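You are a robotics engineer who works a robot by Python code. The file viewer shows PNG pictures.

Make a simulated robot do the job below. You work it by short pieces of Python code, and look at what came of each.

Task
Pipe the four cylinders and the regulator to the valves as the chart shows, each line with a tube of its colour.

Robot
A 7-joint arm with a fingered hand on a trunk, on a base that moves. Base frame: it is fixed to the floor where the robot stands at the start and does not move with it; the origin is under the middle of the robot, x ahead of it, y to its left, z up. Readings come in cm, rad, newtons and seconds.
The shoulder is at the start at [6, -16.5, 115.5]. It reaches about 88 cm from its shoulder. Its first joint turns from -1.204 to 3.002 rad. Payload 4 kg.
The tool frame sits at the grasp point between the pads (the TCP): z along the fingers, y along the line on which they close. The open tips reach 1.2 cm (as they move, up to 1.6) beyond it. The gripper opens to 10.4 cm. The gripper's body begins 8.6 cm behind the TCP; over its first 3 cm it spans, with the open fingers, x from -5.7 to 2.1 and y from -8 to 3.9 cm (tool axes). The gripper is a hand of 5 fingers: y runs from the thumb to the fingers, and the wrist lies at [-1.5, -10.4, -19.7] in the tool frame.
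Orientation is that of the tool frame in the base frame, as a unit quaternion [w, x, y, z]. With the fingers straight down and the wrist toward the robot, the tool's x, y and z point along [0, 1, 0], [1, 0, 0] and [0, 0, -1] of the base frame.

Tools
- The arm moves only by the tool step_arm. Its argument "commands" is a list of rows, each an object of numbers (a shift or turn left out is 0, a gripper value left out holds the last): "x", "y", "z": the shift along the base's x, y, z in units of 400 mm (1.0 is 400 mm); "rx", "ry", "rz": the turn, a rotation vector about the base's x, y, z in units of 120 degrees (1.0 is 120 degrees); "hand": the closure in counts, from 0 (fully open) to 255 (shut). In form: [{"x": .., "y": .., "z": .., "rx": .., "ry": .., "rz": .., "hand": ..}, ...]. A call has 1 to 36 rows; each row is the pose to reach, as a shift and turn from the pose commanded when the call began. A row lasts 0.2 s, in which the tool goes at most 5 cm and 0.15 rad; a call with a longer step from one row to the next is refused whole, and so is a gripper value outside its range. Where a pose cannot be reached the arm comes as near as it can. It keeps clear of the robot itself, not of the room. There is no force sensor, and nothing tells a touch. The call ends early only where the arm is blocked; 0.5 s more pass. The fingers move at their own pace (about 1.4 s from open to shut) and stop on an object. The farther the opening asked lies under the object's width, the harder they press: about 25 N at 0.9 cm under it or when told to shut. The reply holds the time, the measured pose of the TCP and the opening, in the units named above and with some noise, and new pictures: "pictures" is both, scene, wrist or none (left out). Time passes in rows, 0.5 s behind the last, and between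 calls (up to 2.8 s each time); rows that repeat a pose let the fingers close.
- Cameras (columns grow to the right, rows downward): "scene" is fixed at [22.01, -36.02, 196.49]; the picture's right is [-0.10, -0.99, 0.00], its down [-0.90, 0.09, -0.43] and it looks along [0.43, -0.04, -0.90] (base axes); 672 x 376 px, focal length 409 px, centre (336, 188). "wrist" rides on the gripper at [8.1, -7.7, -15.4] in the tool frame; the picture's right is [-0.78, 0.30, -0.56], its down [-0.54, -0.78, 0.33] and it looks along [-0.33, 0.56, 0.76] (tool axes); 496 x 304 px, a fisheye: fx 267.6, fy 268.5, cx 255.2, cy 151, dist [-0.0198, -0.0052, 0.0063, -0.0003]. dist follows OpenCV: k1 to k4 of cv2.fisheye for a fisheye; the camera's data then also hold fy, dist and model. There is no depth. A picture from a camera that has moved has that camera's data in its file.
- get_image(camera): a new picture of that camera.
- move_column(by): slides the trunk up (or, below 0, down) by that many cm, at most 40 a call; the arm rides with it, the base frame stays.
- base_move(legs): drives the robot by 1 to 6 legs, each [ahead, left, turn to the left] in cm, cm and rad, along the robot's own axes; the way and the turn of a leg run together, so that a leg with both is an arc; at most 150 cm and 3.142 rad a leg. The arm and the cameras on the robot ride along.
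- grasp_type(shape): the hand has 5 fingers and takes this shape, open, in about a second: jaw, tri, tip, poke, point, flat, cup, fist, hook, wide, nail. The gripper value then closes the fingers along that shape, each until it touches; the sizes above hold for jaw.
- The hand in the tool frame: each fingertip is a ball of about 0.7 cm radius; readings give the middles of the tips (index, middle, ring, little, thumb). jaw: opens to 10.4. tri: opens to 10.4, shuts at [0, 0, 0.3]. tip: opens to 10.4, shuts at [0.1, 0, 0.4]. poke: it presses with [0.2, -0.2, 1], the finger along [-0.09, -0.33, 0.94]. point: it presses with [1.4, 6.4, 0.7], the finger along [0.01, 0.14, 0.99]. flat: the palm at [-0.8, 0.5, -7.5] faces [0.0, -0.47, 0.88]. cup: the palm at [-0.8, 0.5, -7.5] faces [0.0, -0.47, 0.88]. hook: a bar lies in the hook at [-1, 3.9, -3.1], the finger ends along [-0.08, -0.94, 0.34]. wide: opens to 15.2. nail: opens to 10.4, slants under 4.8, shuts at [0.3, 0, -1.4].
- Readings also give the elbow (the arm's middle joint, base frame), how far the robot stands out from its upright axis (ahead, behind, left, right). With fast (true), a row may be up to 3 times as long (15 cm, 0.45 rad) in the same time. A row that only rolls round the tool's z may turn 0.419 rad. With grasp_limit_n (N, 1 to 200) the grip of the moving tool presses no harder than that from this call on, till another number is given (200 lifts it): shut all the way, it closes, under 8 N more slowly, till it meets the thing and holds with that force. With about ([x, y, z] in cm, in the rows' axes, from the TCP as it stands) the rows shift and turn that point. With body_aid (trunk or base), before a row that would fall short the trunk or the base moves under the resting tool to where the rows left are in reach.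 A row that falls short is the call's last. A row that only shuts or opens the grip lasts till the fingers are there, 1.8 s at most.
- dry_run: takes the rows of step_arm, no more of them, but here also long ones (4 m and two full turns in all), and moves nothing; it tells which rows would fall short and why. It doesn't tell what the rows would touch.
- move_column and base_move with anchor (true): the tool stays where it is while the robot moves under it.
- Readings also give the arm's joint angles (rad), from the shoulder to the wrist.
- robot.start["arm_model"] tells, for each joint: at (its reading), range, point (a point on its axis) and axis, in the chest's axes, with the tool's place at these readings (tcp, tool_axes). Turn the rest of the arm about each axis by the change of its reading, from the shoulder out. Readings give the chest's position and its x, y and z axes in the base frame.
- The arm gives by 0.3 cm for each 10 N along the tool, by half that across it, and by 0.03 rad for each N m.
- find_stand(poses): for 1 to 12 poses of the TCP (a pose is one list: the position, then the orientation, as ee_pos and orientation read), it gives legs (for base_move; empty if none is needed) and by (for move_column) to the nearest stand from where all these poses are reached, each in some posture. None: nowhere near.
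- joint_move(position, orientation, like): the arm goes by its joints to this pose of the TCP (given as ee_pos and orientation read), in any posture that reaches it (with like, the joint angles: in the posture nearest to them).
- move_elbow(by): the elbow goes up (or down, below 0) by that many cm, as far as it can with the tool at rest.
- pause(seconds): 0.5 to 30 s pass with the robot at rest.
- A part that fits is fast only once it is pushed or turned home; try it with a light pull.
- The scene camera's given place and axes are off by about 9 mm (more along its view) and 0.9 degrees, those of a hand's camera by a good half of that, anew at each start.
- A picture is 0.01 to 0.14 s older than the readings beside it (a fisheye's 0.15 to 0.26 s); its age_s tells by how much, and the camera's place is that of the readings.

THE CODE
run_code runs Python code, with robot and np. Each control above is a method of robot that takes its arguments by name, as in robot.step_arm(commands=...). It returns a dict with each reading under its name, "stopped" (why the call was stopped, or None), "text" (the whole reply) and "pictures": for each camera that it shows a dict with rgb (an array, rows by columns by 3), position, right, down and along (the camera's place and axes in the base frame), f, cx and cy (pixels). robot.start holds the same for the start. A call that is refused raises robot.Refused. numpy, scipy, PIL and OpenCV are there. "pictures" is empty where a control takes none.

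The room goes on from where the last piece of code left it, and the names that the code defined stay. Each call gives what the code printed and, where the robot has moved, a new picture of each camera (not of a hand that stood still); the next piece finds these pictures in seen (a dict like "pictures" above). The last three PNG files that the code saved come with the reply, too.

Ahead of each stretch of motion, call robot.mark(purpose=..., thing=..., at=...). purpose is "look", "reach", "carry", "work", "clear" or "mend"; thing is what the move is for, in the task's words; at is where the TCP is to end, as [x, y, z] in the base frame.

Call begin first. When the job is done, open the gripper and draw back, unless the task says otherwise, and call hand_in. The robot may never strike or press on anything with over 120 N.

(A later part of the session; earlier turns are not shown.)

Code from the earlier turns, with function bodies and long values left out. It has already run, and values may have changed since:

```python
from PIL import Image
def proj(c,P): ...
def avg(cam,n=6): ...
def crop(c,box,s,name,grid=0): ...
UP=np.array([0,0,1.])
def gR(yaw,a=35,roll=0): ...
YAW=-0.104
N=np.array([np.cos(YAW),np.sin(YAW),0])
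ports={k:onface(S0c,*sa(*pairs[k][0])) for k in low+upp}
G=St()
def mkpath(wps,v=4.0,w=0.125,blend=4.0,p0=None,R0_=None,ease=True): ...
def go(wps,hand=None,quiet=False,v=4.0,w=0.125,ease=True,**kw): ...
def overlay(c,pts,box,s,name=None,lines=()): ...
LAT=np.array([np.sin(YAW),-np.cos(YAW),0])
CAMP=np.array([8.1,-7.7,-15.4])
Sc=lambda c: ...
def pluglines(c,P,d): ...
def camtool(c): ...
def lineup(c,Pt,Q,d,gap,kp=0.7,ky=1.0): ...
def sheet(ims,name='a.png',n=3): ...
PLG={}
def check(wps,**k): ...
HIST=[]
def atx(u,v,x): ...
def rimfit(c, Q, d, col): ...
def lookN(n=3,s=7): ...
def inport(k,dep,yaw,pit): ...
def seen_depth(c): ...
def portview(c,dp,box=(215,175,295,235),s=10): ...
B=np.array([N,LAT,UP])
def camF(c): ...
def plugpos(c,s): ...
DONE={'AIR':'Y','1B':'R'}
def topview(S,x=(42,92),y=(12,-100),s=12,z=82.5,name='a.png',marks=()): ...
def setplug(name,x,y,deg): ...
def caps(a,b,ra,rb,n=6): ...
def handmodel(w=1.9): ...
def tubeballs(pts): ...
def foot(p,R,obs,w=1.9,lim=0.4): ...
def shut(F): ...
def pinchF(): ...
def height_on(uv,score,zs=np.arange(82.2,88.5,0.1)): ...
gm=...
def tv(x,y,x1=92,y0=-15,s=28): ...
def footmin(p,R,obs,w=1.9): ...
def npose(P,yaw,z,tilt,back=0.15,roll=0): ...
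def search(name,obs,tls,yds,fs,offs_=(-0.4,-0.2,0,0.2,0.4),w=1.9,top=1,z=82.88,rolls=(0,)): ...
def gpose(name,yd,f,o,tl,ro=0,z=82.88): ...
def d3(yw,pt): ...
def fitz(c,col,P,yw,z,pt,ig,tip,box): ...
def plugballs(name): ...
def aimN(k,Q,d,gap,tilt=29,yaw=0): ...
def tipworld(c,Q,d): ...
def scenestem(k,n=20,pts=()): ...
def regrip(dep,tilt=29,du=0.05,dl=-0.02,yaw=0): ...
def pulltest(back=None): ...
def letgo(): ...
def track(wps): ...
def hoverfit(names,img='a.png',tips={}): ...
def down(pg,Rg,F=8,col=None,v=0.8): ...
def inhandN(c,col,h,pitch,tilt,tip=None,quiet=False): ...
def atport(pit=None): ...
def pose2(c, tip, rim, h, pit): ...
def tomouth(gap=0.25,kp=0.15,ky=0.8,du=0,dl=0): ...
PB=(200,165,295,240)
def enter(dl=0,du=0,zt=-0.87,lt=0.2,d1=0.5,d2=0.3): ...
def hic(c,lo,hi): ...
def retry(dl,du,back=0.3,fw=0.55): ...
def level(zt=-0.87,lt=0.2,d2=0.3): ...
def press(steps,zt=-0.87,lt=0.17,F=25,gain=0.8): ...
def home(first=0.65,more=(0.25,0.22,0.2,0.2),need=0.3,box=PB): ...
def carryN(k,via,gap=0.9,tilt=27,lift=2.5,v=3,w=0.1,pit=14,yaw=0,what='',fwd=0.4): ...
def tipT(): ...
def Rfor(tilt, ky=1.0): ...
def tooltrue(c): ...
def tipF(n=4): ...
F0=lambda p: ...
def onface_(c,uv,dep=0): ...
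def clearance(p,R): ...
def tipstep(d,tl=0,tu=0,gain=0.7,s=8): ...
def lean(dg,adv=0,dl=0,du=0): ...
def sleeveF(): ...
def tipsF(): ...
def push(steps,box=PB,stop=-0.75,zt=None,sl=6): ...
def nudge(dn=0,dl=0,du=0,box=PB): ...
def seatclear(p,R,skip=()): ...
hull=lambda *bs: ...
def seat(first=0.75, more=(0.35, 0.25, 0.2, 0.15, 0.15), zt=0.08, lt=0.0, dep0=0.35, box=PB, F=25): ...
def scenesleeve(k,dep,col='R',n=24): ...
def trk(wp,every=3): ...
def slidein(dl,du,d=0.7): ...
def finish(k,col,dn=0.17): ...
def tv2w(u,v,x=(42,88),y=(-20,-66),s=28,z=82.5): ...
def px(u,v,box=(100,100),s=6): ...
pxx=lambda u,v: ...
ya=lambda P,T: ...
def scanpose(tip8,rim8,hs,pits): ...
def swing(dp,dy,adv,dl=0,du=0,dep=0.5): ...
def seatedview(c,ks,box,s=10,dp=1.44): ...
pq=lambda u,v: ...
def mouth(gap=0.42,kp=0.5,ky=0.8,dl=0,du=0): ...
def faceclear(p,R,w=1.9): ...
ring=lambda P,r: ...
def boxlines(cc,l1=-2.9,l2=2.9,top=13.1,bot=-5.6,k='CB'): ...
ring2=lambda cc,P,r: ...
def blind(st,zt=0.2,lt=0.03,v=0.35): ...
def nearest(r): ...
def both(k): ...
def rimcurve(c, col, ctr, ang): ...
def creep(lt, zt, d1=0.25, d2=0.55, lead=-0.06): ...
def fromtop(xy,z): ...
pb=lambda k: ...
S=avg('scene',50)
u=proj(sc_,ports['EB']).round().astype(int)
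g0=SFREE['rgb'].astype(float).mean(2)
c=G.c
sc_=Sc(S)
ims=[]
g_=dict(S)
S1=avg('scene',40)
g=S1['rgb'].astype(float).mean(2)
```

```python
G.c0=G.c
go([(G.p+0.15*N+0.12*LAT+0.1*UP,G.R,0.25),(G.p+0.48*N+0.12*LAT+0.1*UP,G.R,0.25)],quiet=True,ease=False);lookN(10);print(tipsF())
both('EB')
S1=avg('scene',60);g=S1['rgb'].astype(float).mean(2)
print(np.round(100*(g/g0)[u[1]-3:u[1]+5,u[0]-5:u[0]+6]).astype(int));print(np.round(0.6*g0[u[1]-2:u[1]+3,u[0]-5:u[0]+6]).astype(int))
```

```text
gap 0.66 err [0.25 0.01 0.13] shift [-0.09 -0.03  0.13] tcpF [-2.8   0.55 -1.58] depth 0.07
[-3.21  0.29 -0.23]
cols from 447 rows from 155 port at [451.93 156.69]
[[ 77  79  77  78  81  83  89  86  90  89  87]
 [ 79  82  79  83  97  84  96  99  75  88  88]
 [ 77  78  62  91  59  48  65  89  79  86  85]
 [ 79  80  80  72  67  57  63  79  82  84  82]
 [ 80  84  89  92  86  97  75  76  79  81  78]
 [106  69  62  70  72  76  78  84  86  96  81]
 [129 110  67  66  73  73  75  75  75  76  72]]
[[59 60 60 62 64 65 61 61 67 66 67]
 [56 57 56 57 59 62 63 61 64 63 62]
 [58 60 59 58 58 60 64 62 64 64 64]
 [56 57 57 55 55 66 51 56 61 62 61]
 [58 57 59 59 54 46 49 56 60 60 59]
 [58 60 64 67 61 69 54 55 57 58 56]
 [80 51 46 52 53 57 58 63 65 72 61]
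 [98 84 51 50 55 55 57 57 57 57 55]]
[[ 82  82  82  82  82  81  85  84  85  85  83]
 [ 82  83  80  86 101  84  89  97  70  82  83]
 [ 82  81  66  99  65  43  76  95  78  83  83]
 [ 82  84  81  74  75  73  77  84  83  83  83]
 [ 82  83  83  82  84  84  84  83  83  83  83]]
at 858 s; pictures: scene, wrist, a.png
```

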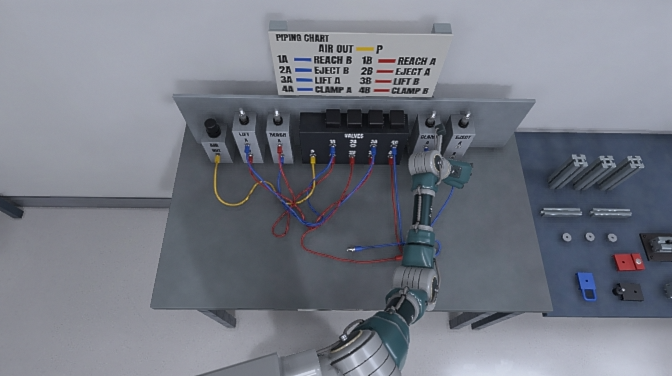

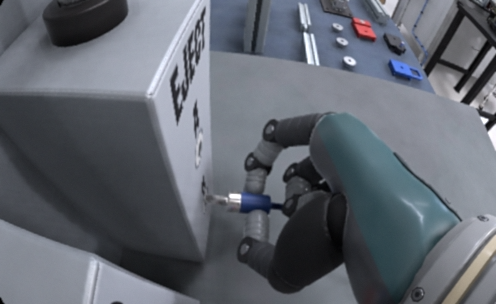

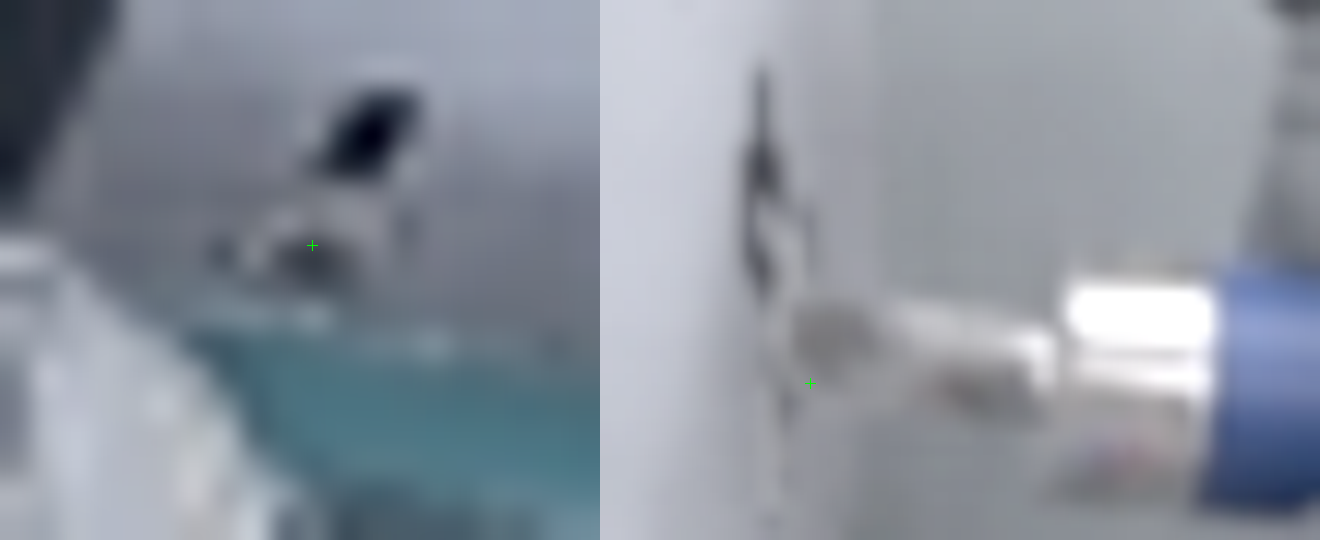

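```python
robot.mark(purpose='work',thing='blue tube plug into port EJECT B',at=(G.p+1.5*N).tolist())
G.c0=G.c;G.a0=plugpos(G.c0,np.zeros(3));s=-0.13*LAT+0.1*UP
go([(G.p+s,G.R,0.15),(G.p+0.12*N+s,G.R,0.15),(G.p+0.55*N+s,G.R,0.2)],quiet=True,ease=False);lookN(5)
print('tips',tipsF(),'advance',round(plugpos(G.c,G.s)-G.a0,2),G.r['fingertips'][0],G.r['fingertips'][4])
sheet([portview(G.c,0.4,PB,8)[0]],n=1)
Image.fromarray(np.hstack([np.array(crop(gm(HIST[i][1],200),(190,170,275,230),9,None)) for i in [-2,-1]])).save('b.png')
```

```text
gap 0.66 err [-0.08 -0.01 -0.04] shift [-0.46 -0.01 -0.52] tcpF [-2.58  0.4  -1.65] depth 0.31
tips [-2.99  0.14 -0.3 ] advance 0.34 [1.0, 0.91, -1.32] [0.13, -1.24, -1.67]
at 861 s; pictures: scene, wrist, a.png, b.png
```

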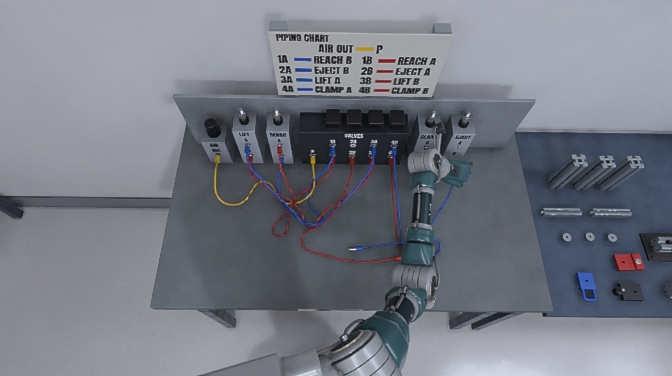

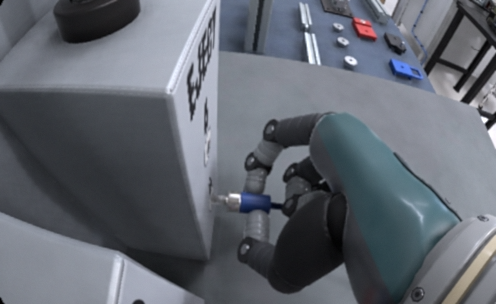

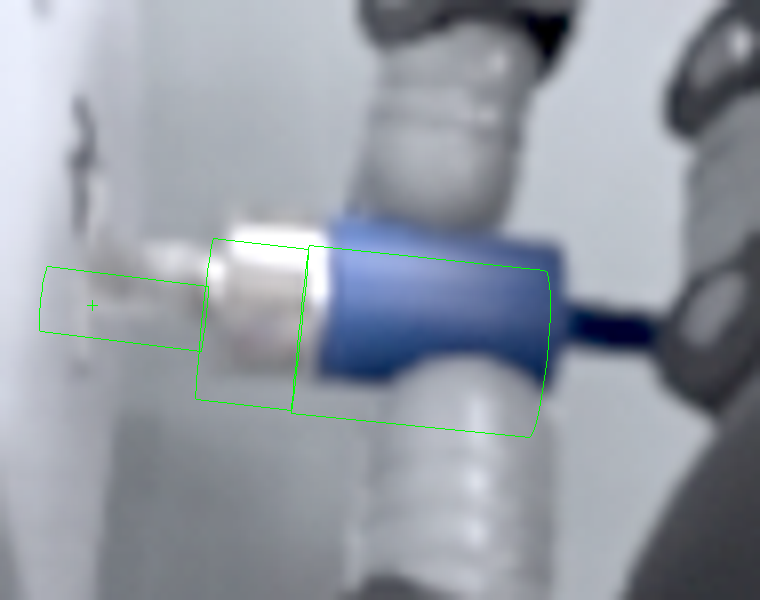

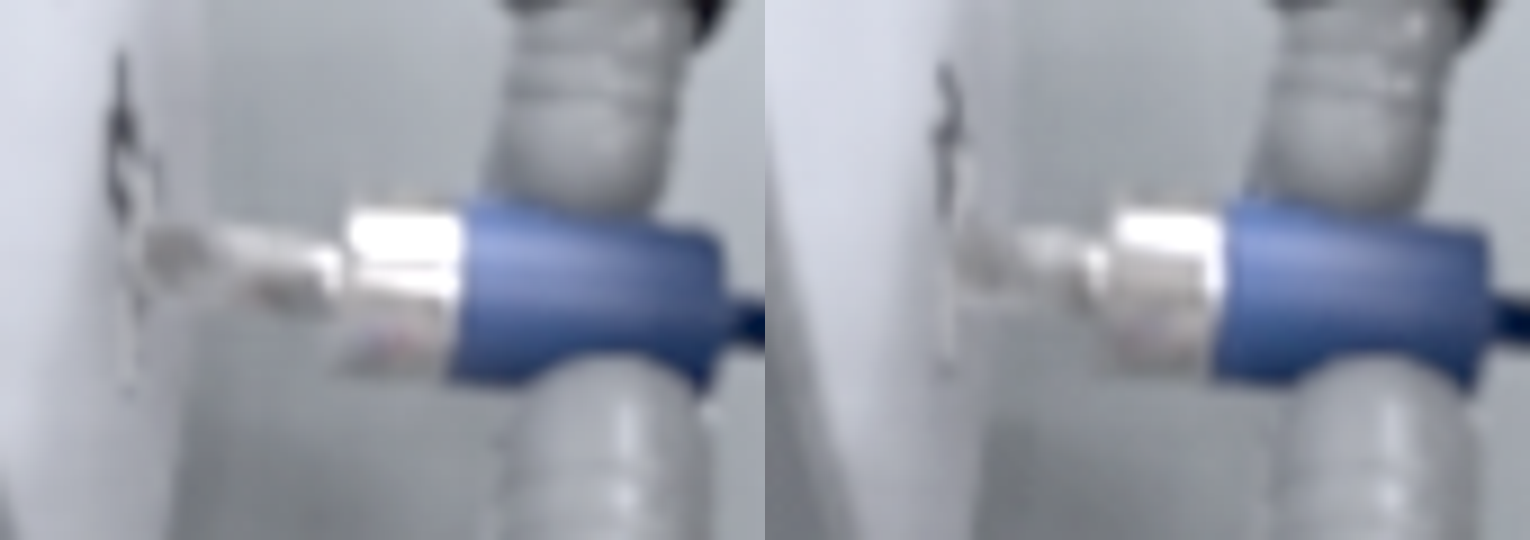

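```python
im=nudge(dn=0.45,du=0.03)
dep=0.07+plugpos(G.c,G.s)-G.a0;print('depth',dep)
if abs(G.s[0])<2.5:ims=seat(first=0.45,more=(0.35,0.25,0.15),zt=-0.27,lt=0.14,dep0=dep)
else:sheet([im],n=1)
```

```text
gap 0.66 err [-0.06  0.06 -0.1 ] shift [ 0.37  0.17 -1.51] tcpF [-2.11  0.48 -1.68] depth 0.72
   advance 0.73 tips [-2.52  0.22 -0.33] [1.0, 0.91, -1.32] [-0.04, -1.2, -1.66]
depth 0.8
gap 0.57 err [-0.27  0.    0.  ] shift [ 1.49  0.38 -0.54] tcpF [-1.86  0.42 -1.58] depth 0.88
   depth 0.85 tips [-2.28  0.16 -0.23]
gap 0.61 err [-0.37  0.33 -0.07] shift [ 3.43  0.62 -0.82] tcpF [-1.62  0.74 -1.67] depth 0.99
   depth 0.84 tips [-2.03  0.48 -0.32]
gap 0.62 err [-0.63  0.32 -0.06] shift [ 3.43  0.32 -0.73] tcpF [-1.62  0.53 -1.63] depth 0.99
   depth 0.96 tips [-2.03  0.27 -0.28]
at 868 s; pictures: scene, wrist, a.png
```

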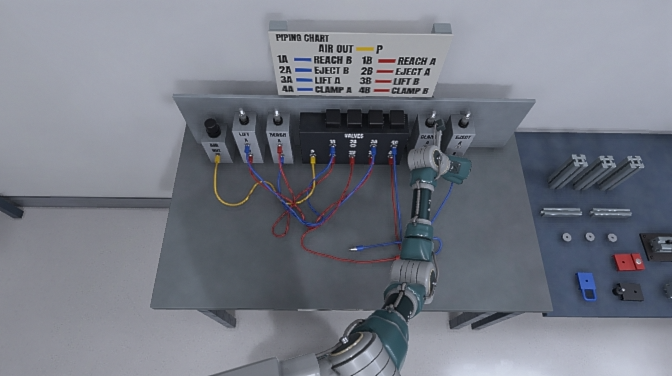

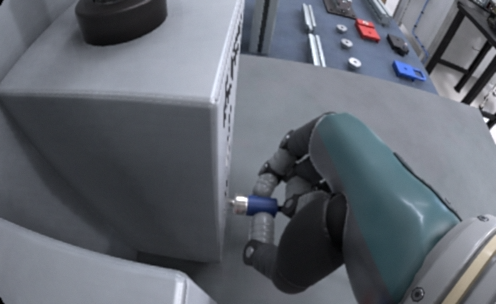

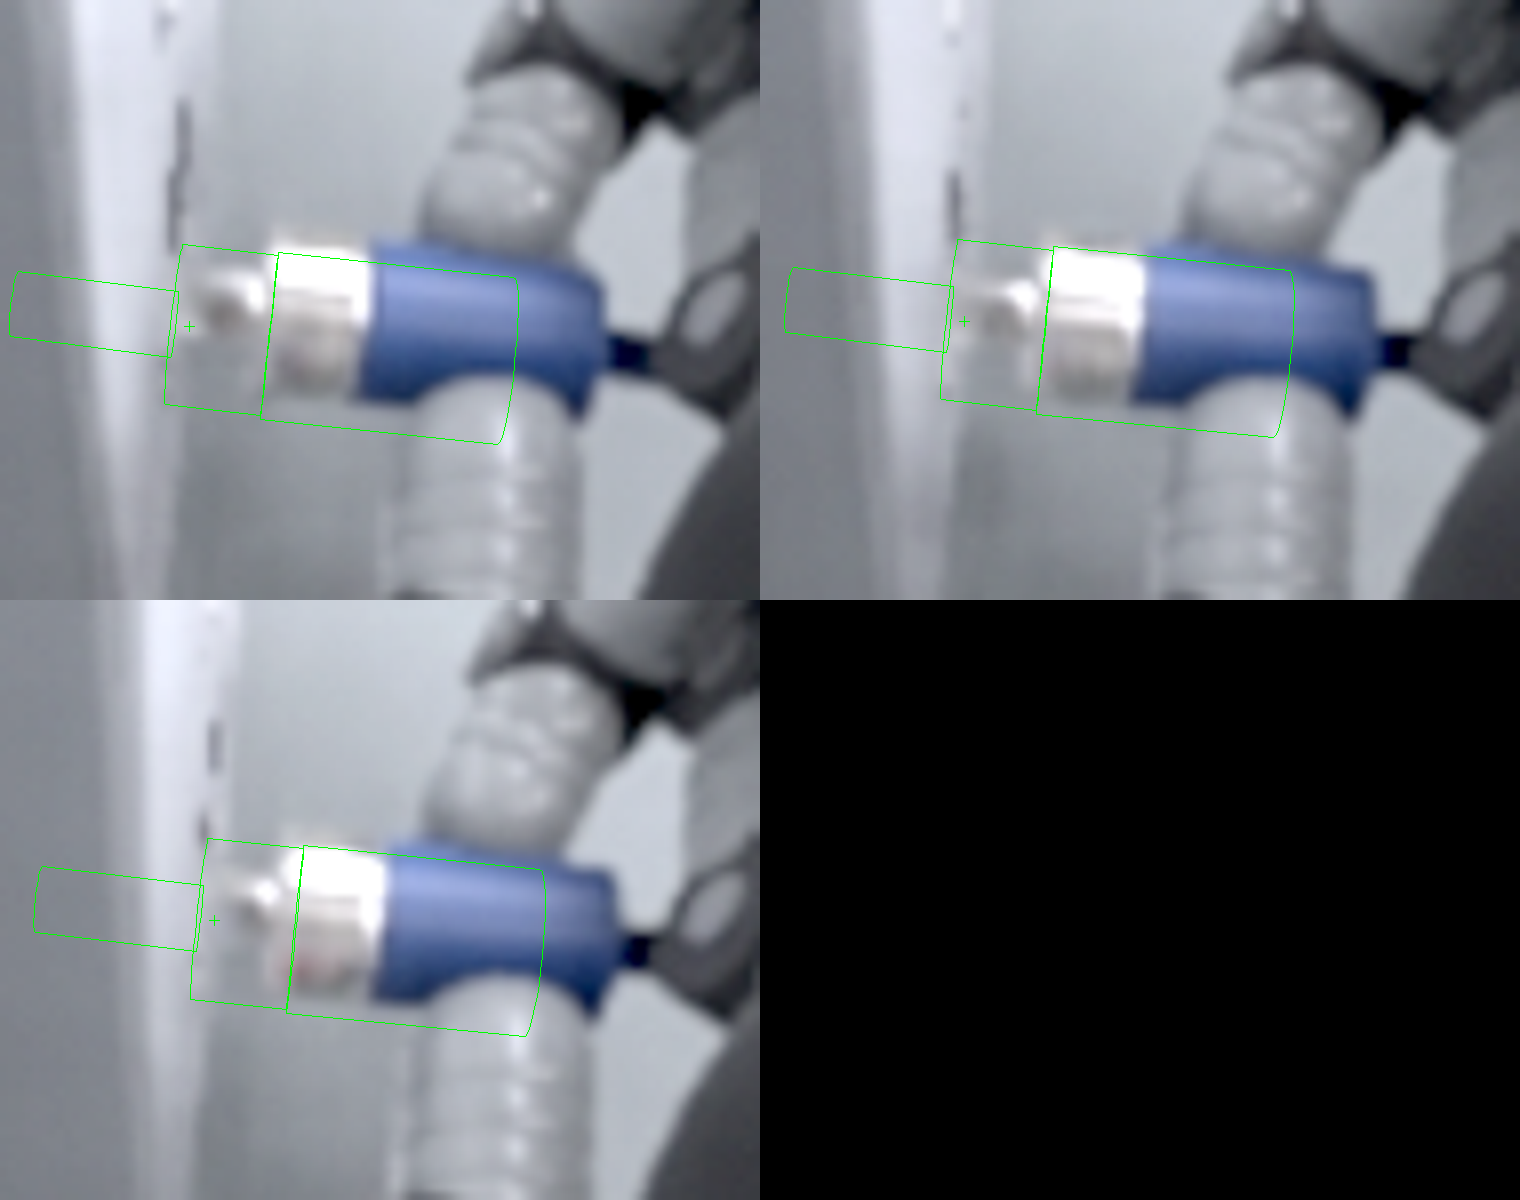

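```python
im=nudge(dn=0.22,dl=0.12,du=0.12)
Image.fromarray(np.hstack([im,portview(G.c,1.44,PB,8)[1]])).save('a.png')
```

```text
gap 0.61 err [-0.4   0.25 -0.17] shift [ 2.78  0.28 -1.37] tcpF [-1.18  0.58 -1.62] depth 1.48
   advance 0.6 tips [-1.59  0.32 -0.27] [0.39, 0.87, -1.41] [-0.32, -1.27, -1.58]
at 869 s; pictures: scene, wrist, a.png
```

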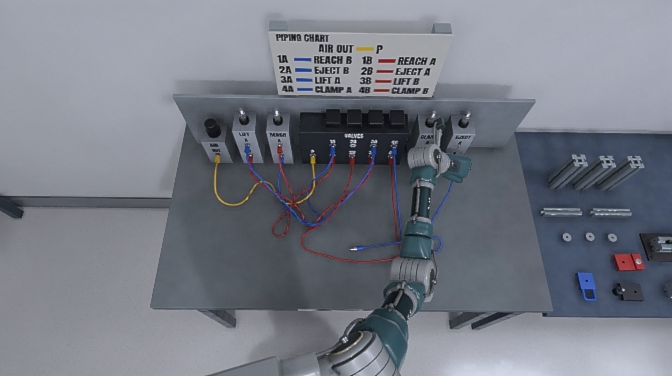

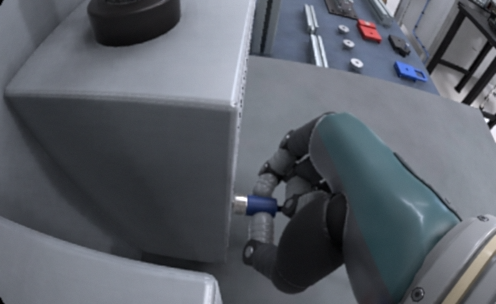

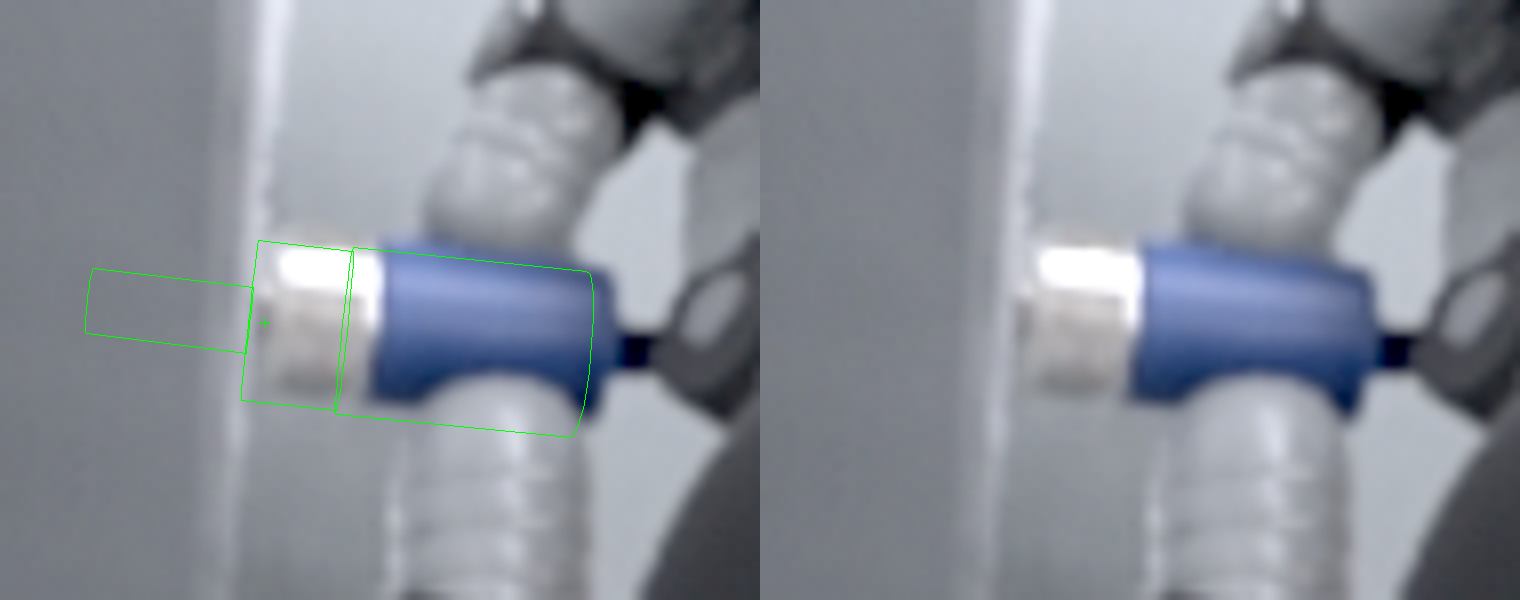

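```python
im=nudge(dn=0.3,dl=0.0,du=0.03)
Image.fromarray(np.hstack([im,portview(G.c,1.44,PB,8)[1]])).save('a.png')
```

```text
gap 0.61 err [-0.63  0.21 -0.12] shift [ 2.45  0.16 -1.12] tcpF [-1.11  0.54 -1.54] depth 1.57
   advance 0.7 tips [-1.51  0.28 -0.19] [0.39, 0.87, -1.41] [-0.33, -1.2, -1.58]
at 871 s; pictures: scene, wrist, a.png
```

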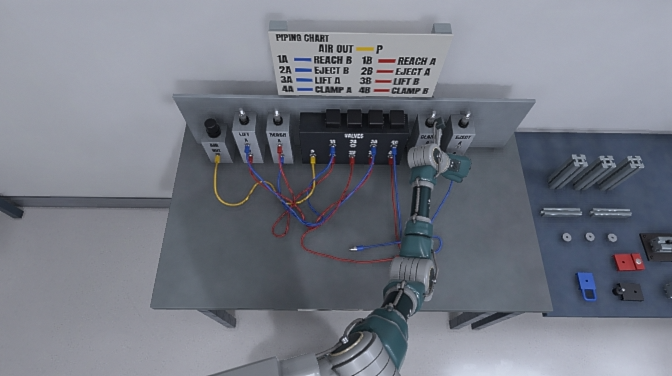

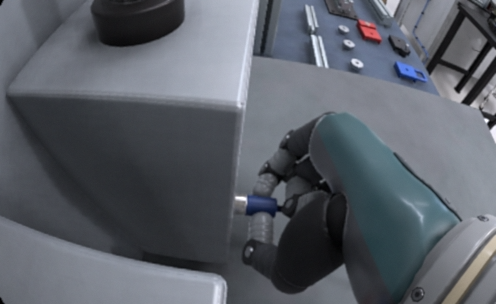

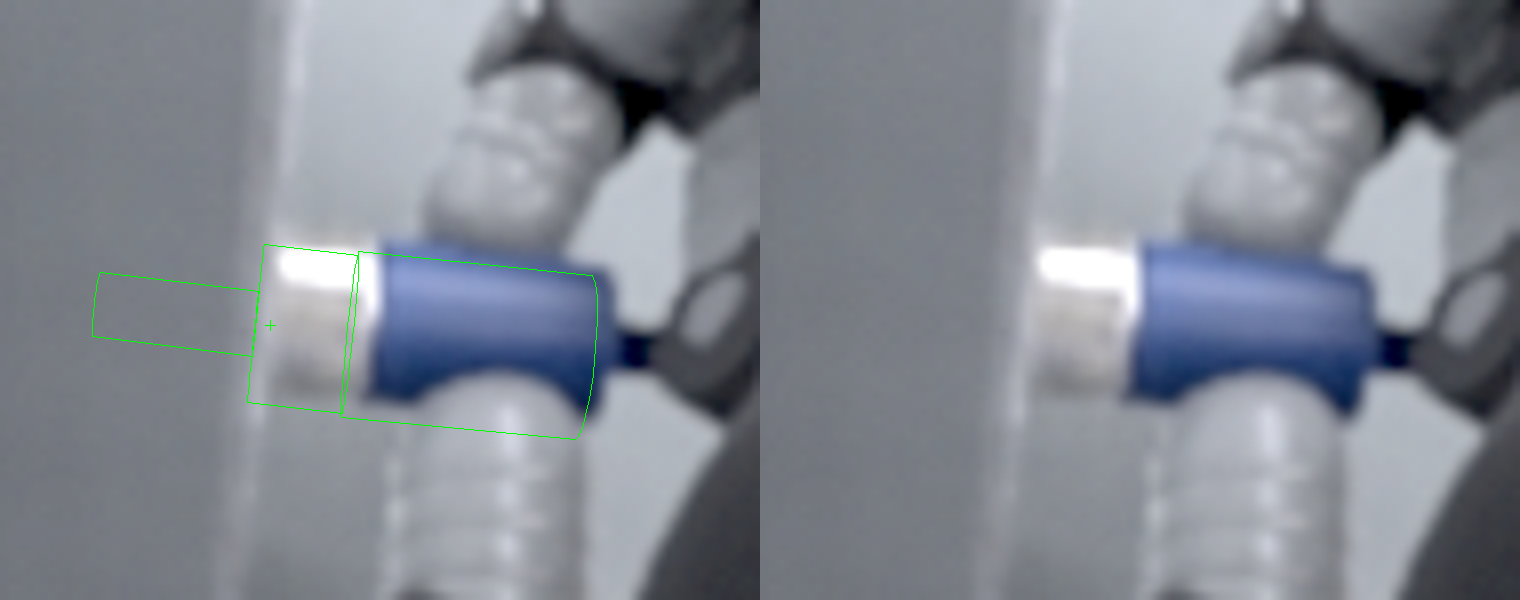

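```python
im,mv=pulltest(1.3);print(tipsF())
if mv>-0.25 and G.e[0]>0.2:DONE['EB']='B'
print(DONE)
Image.fromarray(np.hstack([im,portview(G.c,1.44,(200,165,295,240),8)[1]])).save('a.png')
S=avg('scene',40);topview(S,x=(40,78),y=(-28,-80),s=24,name='b.png')
```

```text
gap 0.54 err [ 0.4  -0.   -0.08] shift [-1.75 -0.9   0.61] tcpF [-1.38  0.32 -1.5 ] depth 1.6
plug moved under the pull 0.16
[-1.79  0.06 -0.15]
{'AIR': 'Y', '1B': 'R', 'P': 'Y', 'RB': 'B', '1A': 'B', 'RA': 'R', '3B': 'R', 'LB': 'R', 'LA': 'B', '3A': 'B', '4B': 'R', 'CB': 'R', '4A': 'B', 'CA': 'B', '2B': 'R', 'EB': 'B'}
at 872 s; pictures: scene, wrist, a.png, b.png
```

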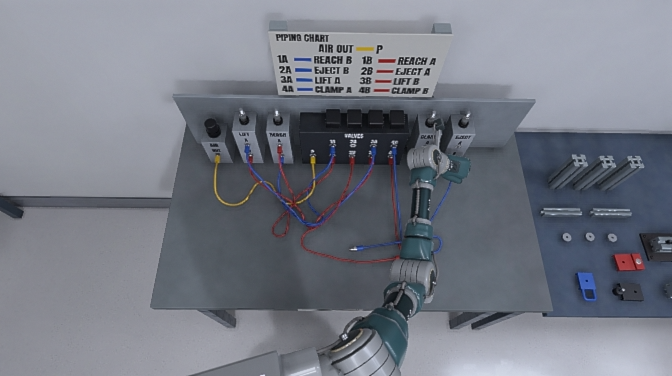

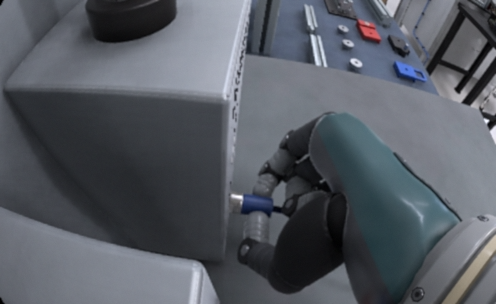

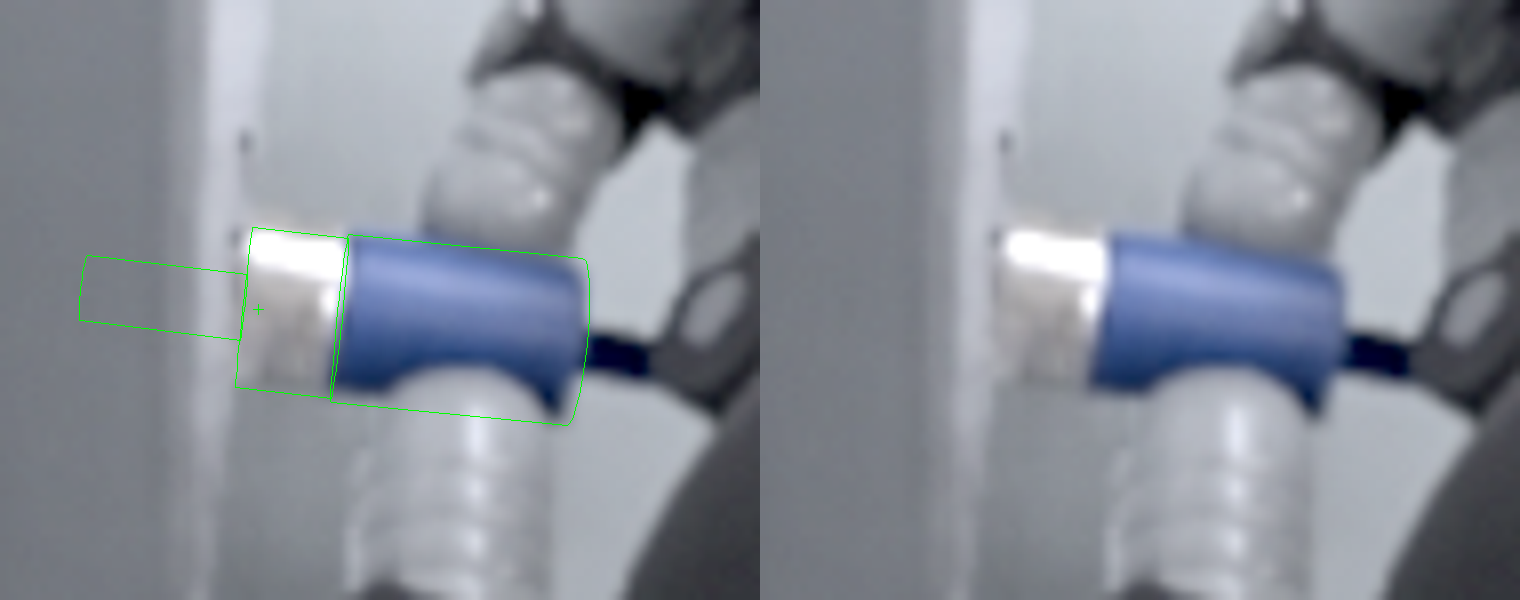

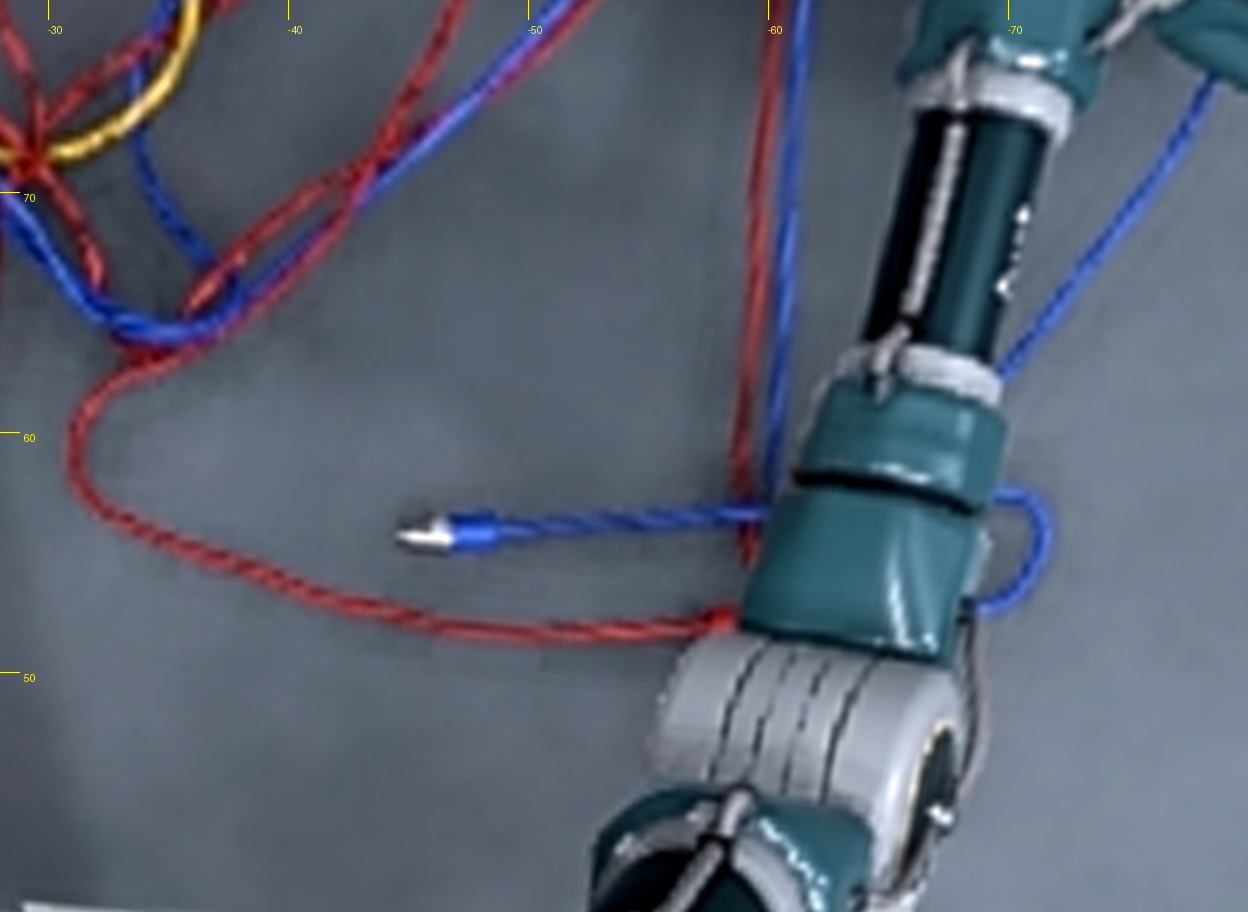

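```python
setplug('B3b',55.75,-47.7,92)
red=[[55,-37,82.2],[53,-42,82.2],[51.8,-47,82.2],[51.6,-52,82.2],[52,-57,82.4]]
obs={'R3':tubeballs(red)}
yd,tl=82,31
pg,Rg=gpose('B3b',yd,-0.25,0,tl,z=82.82);print(foot(pg,Rg,obs))
p0=np.array(G.r['ee_pos'])
wp=[(p0+[0,0,2.4]-1.6*N,G.R,1.4),(p0+[0,0,5]-8*N,gR(YAW+0.05,29),3),(np.array([60,-60,90.5]),gR(np.radians(45),30),3),(pg+[0.5,-1.5,5],gR(np.radians(yd-8),tl),3),(pg+[0,0,1.5],Rg,1.5)]
ok=check(wp+[(pg,Rg)]);trk(wp+[(pg,Rg)],3);print(min(seatclear(*a) for a in mkpath(wp)[2:]))
if ok:
    letgo()
    robot.mark(purpose='reach',thing='blue tube plug for valve port 2A',at=pg.tolist())
    if go(wp):hoverfit(['B3b'])
```

```text
[(0.35, 'thumb', 'R3')]
21 rows, clearance 1.0 every row is in reach
0 [ 0.29  0.71  0.54  1.08 -0.31 -1.36  1.87] [ 40.8 -56.8 100. ] 0.0
3 [ 0.06  0.68  0.68  1.41 -0.17 -1.42  1.69] [ 35.5 -59.   98.1] 0.0
6 [-0.24  0.56  0.86  1.79  0.09 -1.37  1.42] [ 26.6 -60.2  96.1] 0.0
9 [-0.44  0.44  0.9   2.03  0.32 -1.26  1.22] [ 19.4 -60.2  95.9] 0.0
12 [-0.62  0.37  0.88  2.19  0.55 -1.12  1.01] [ 13.6 -60.7  97.5] 0.0
15 [-0.73  0.39  0.75  2.21  0.74 -0.94  0.77] [ 11.6 -62.1  99.5] 0.0
18 [-0.77  0.45  0.63  2.13  0.89 -0.8   0.56] [ 12.2 -63.7 100.8] 0.0
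20 [-0.76  0.46  0.57  2.07  0.92 -0.73  0.48] [ 12.6 -63.8 100.7] 0.0
(1.12, 'EB')
t 877.9 pos [56.18, -47.39, 83.0] gap 2.36 stopped None q [-0.771, 0.48, 0.593, 2.105, 0.902, -0.756, 0.536] elbow [13.23, -64.31, 101.08] chestz 123.51
  err [ 0.26 -0.02  0.02] 0.005
B3b moved by [ 0.16 -0.02] 0.4 -> [ 55.91 -47.72] 92
at 878 s; pictures: scene, wrist, a.png
```

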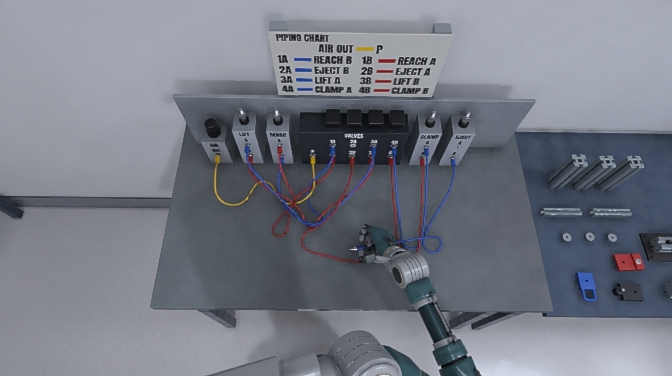

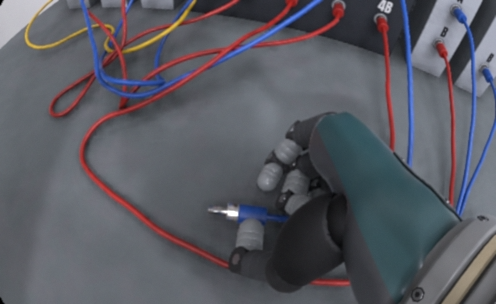

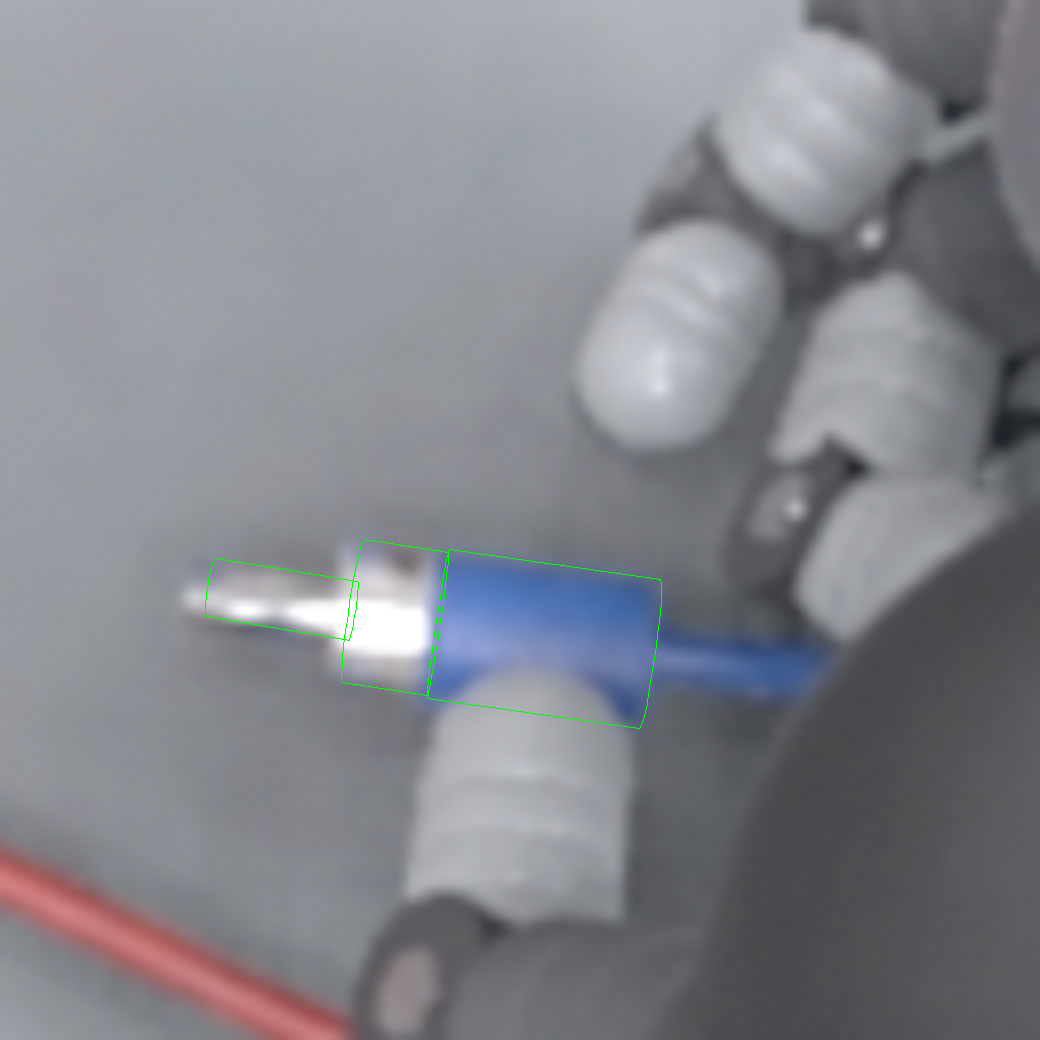

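```python
PLG['B3b']=G.fit['B3b']
pg,Rg=gpose('B3b',91,-0.15,0,31,z=82.84)
down(pg,Rg,15)
```

```text
down: err [0.19 0.14 0.17] tips [82.93, 83.07] [[0.16, 1.92, -1.38], [-0.86, -0.4, -4.79]]
gap 0.62 [83.05, 83.1] [0.45, 0.91, -1.36] [0.3, -1.42, -1.52]
at 882 s; pictures: scene, wrist, a.png
```

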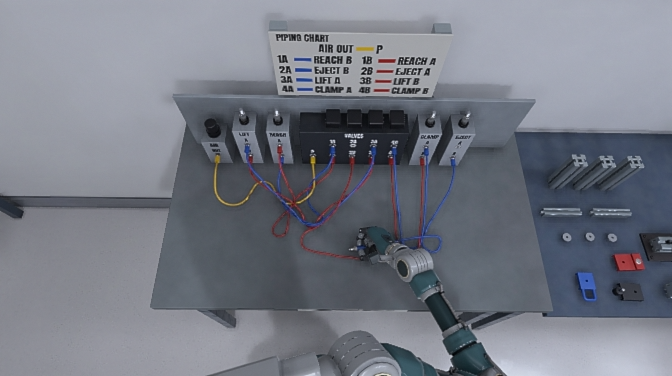

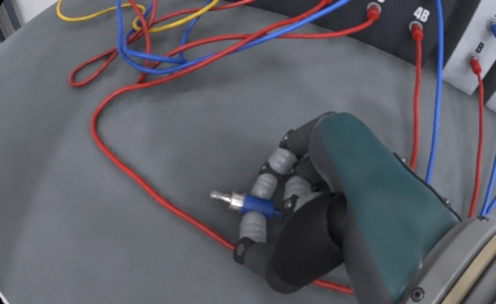

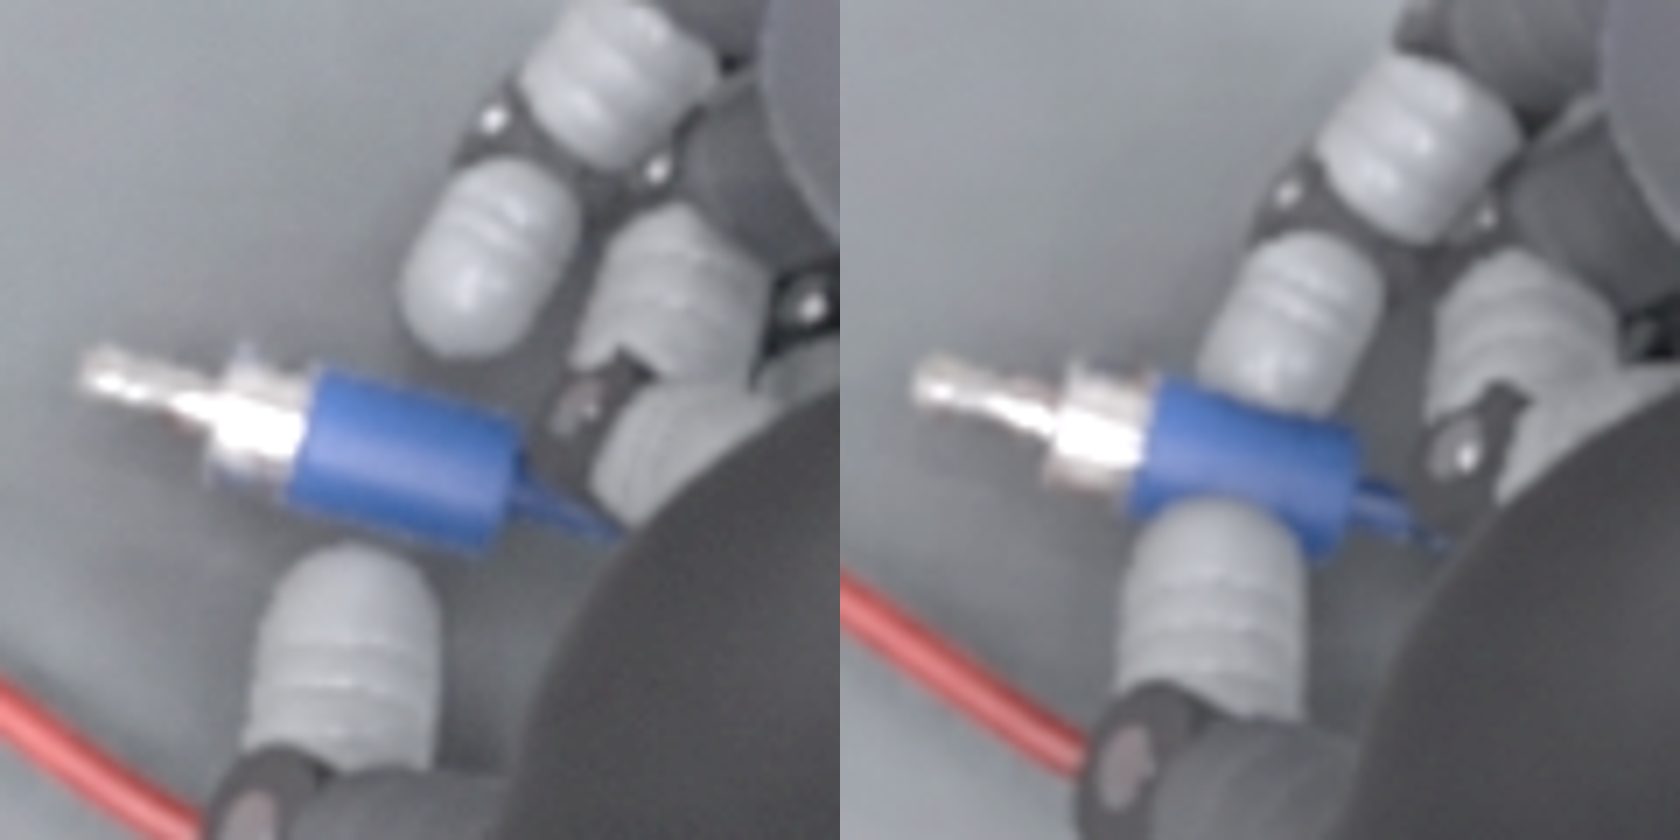

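```python
G.col='B';G.h=1.05
via=[(G.p+[0.2,0.3,2.2],G.R,1.4),(np.array([59,-45,88.5]),gR(np.radians(55),30),3),(np.array([66.5,-45.8,92.8]),gR(np.radians(12),30),3)]
print(carryN('2A',via,gap=1.1,tilt=29,lift=0,v=3,w=0.11,pit=10,yaw=-2,what='blue',fwd=0.25))
print(tipsF(),camF(G.c))
```

```text
22 rows, clearance 1.0 every row is in reach
lowest elbow [ 26.3 -45.2  90.1]
t 887.9 pos [79.67, -47.93, 92.25] gap 0.63 stopped None q [0.482, 0.234, 0.278, 1.55, -0.689, -1.742, 1.768] elbow [41.26, -40.49, 95.52] chestz 123.59
  err [-0.02 -0.04  0.06] 0.009
gap 0.63 [0.41, 0.9, -1.34] [0.28, -1.29, -1.43] elbow [41.26, -40.49, 95.52]
in hand: fwd of pinch 0.06 right -0.15 yaw 0.3 pitch 10 cost 18.5
port 2A score 23 px off [-0.05 -1.28]
tip->port: ahead,right,up [ 1.4  -0.12  0.05]  axis yaw(right),pitch deg [2.28 5.55]
cols from 348 rows from 143 port at [352.51 145.18]
[[ 25  23  42  60  48  54  69  61  33  23  28]
 [ 24  26  62 110 128 122 124  77  30  22  27]
 [ 24  43  98 101  62  63 108 108  50  24  26]
 [ 23  26  66 113 100 105 112  68  28  23  26]
 [ 24  22  25  43  43  40  43  26  21  24  25]
 [ 24  24  20  21  49  23  20  24  25  25  25]
 [ 22  20  20  24  73  34  20  22  22  22  22]]
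True
[-4.31  0.02 -0.17] [-4.17 -6.85 16.43]
at 889 s; pictures: scene, wrist, a.png, b.png
```

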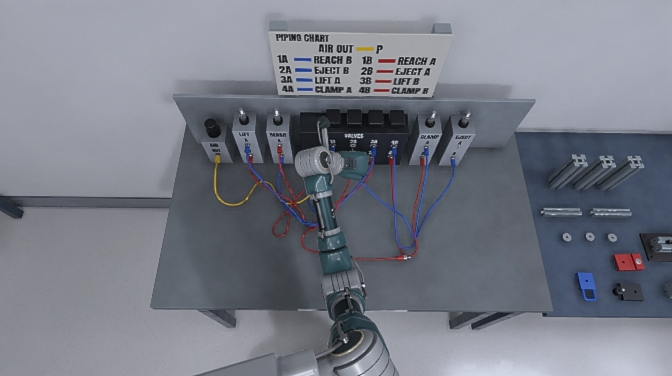

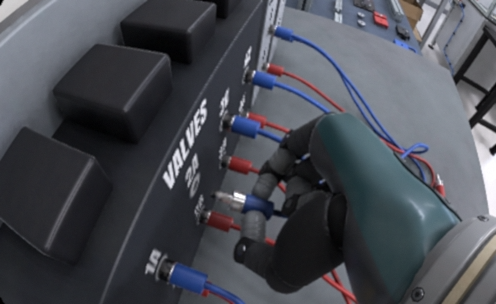

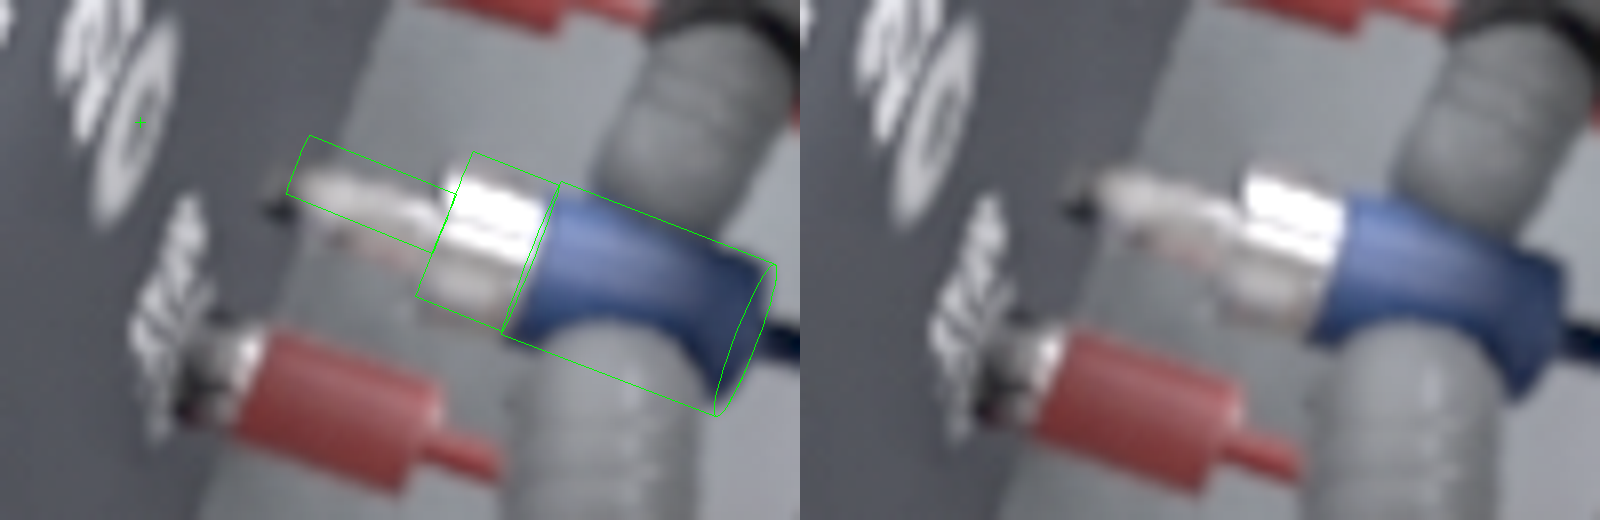

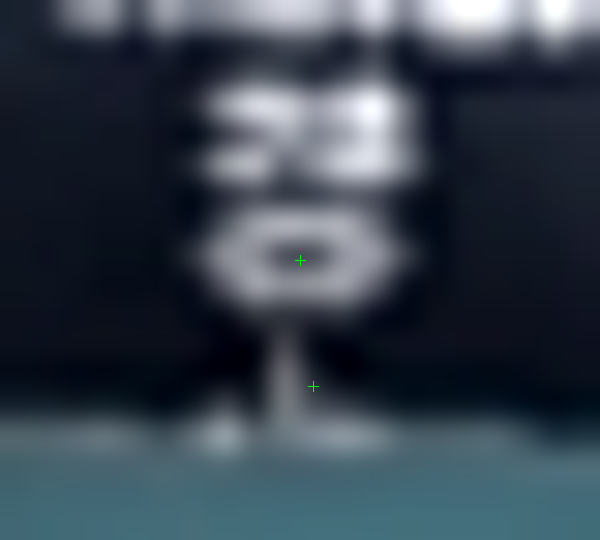

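```python
S=avg('scene',30)
scanpose((262,187),(532,267),[1.0,1.2],[6,10,14,18])
print(rimcurve(G.c,'B',(244,203),0.3)[:2])
topview(S,x=(40,78),y=(-40,-80),s=24,name='b.png')
```

```text
1.0 6 fwd of pinch 0.13 right -0.1 yaw -4.1 res [ 1.3  0.5 -1.3 -0.4]
    scene tip px(30x) [293. 394.] rel [-1.32 -0.07 -0.32]
1.0 10 fwd of pinch 0.12 right -0.11 yaw -5.7 res [ 1.2  0.4 -1.2 -0.3]
    scene tip px(30x) [285. 384.] rel [-1.35 -0.16 -0.1 ]
1.0 14 fwd of pinch 0.12 right -0.11 yaw -7.3 res [ 1.1  0.3 -1.1 -0.2]
    scene tip px(30x) [278. 376.] rel [-1.38 -0.24  0.11]
1.0 18 fwd of pinch 0.14 right -0.12 yaw -9.0 res [ 1.1  0.3 -1.1 -0.2]
    scene tip px(30x) [270. 368.] rel [-1.42 -0.32  0.32]
1.2 6 fwd of pinch 0.09 right -0.18 yaw -4.1 res [ 1.1  0.4 -1.1 -0.3]
    scene tip px(30x) [285. 385.] rel [-1.34 -0.15 -0.12]
1.2 10 fwd of pinch 0.08 right -0.19 yaw -5.7 res [ 1.   0.3 -1.  -0.2]
    scene tip px(30x) [278. 376.] rel [-1.37 -0.24  0.1 ]
1.2 14 fwd of pinch 0.08 right -0.19 yaw -7.3 res [ 0.9  0.3 -0.9 -0.2]
    scene tip px(30x) [270. 367.] rel [-1.4  -0.32  0.31]
1.2 18 fwd of pinch 0.09 right -0.2 yaw -9.0 res [ 0.9  0.2 -0.9 -0.2]
    scene tip px(30x) [262. 359.] rel [-1.44 -0.41  0.52]
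(np.float64(2.36), np.float64(-0.5))
at 889 s; pictures: b.png
```

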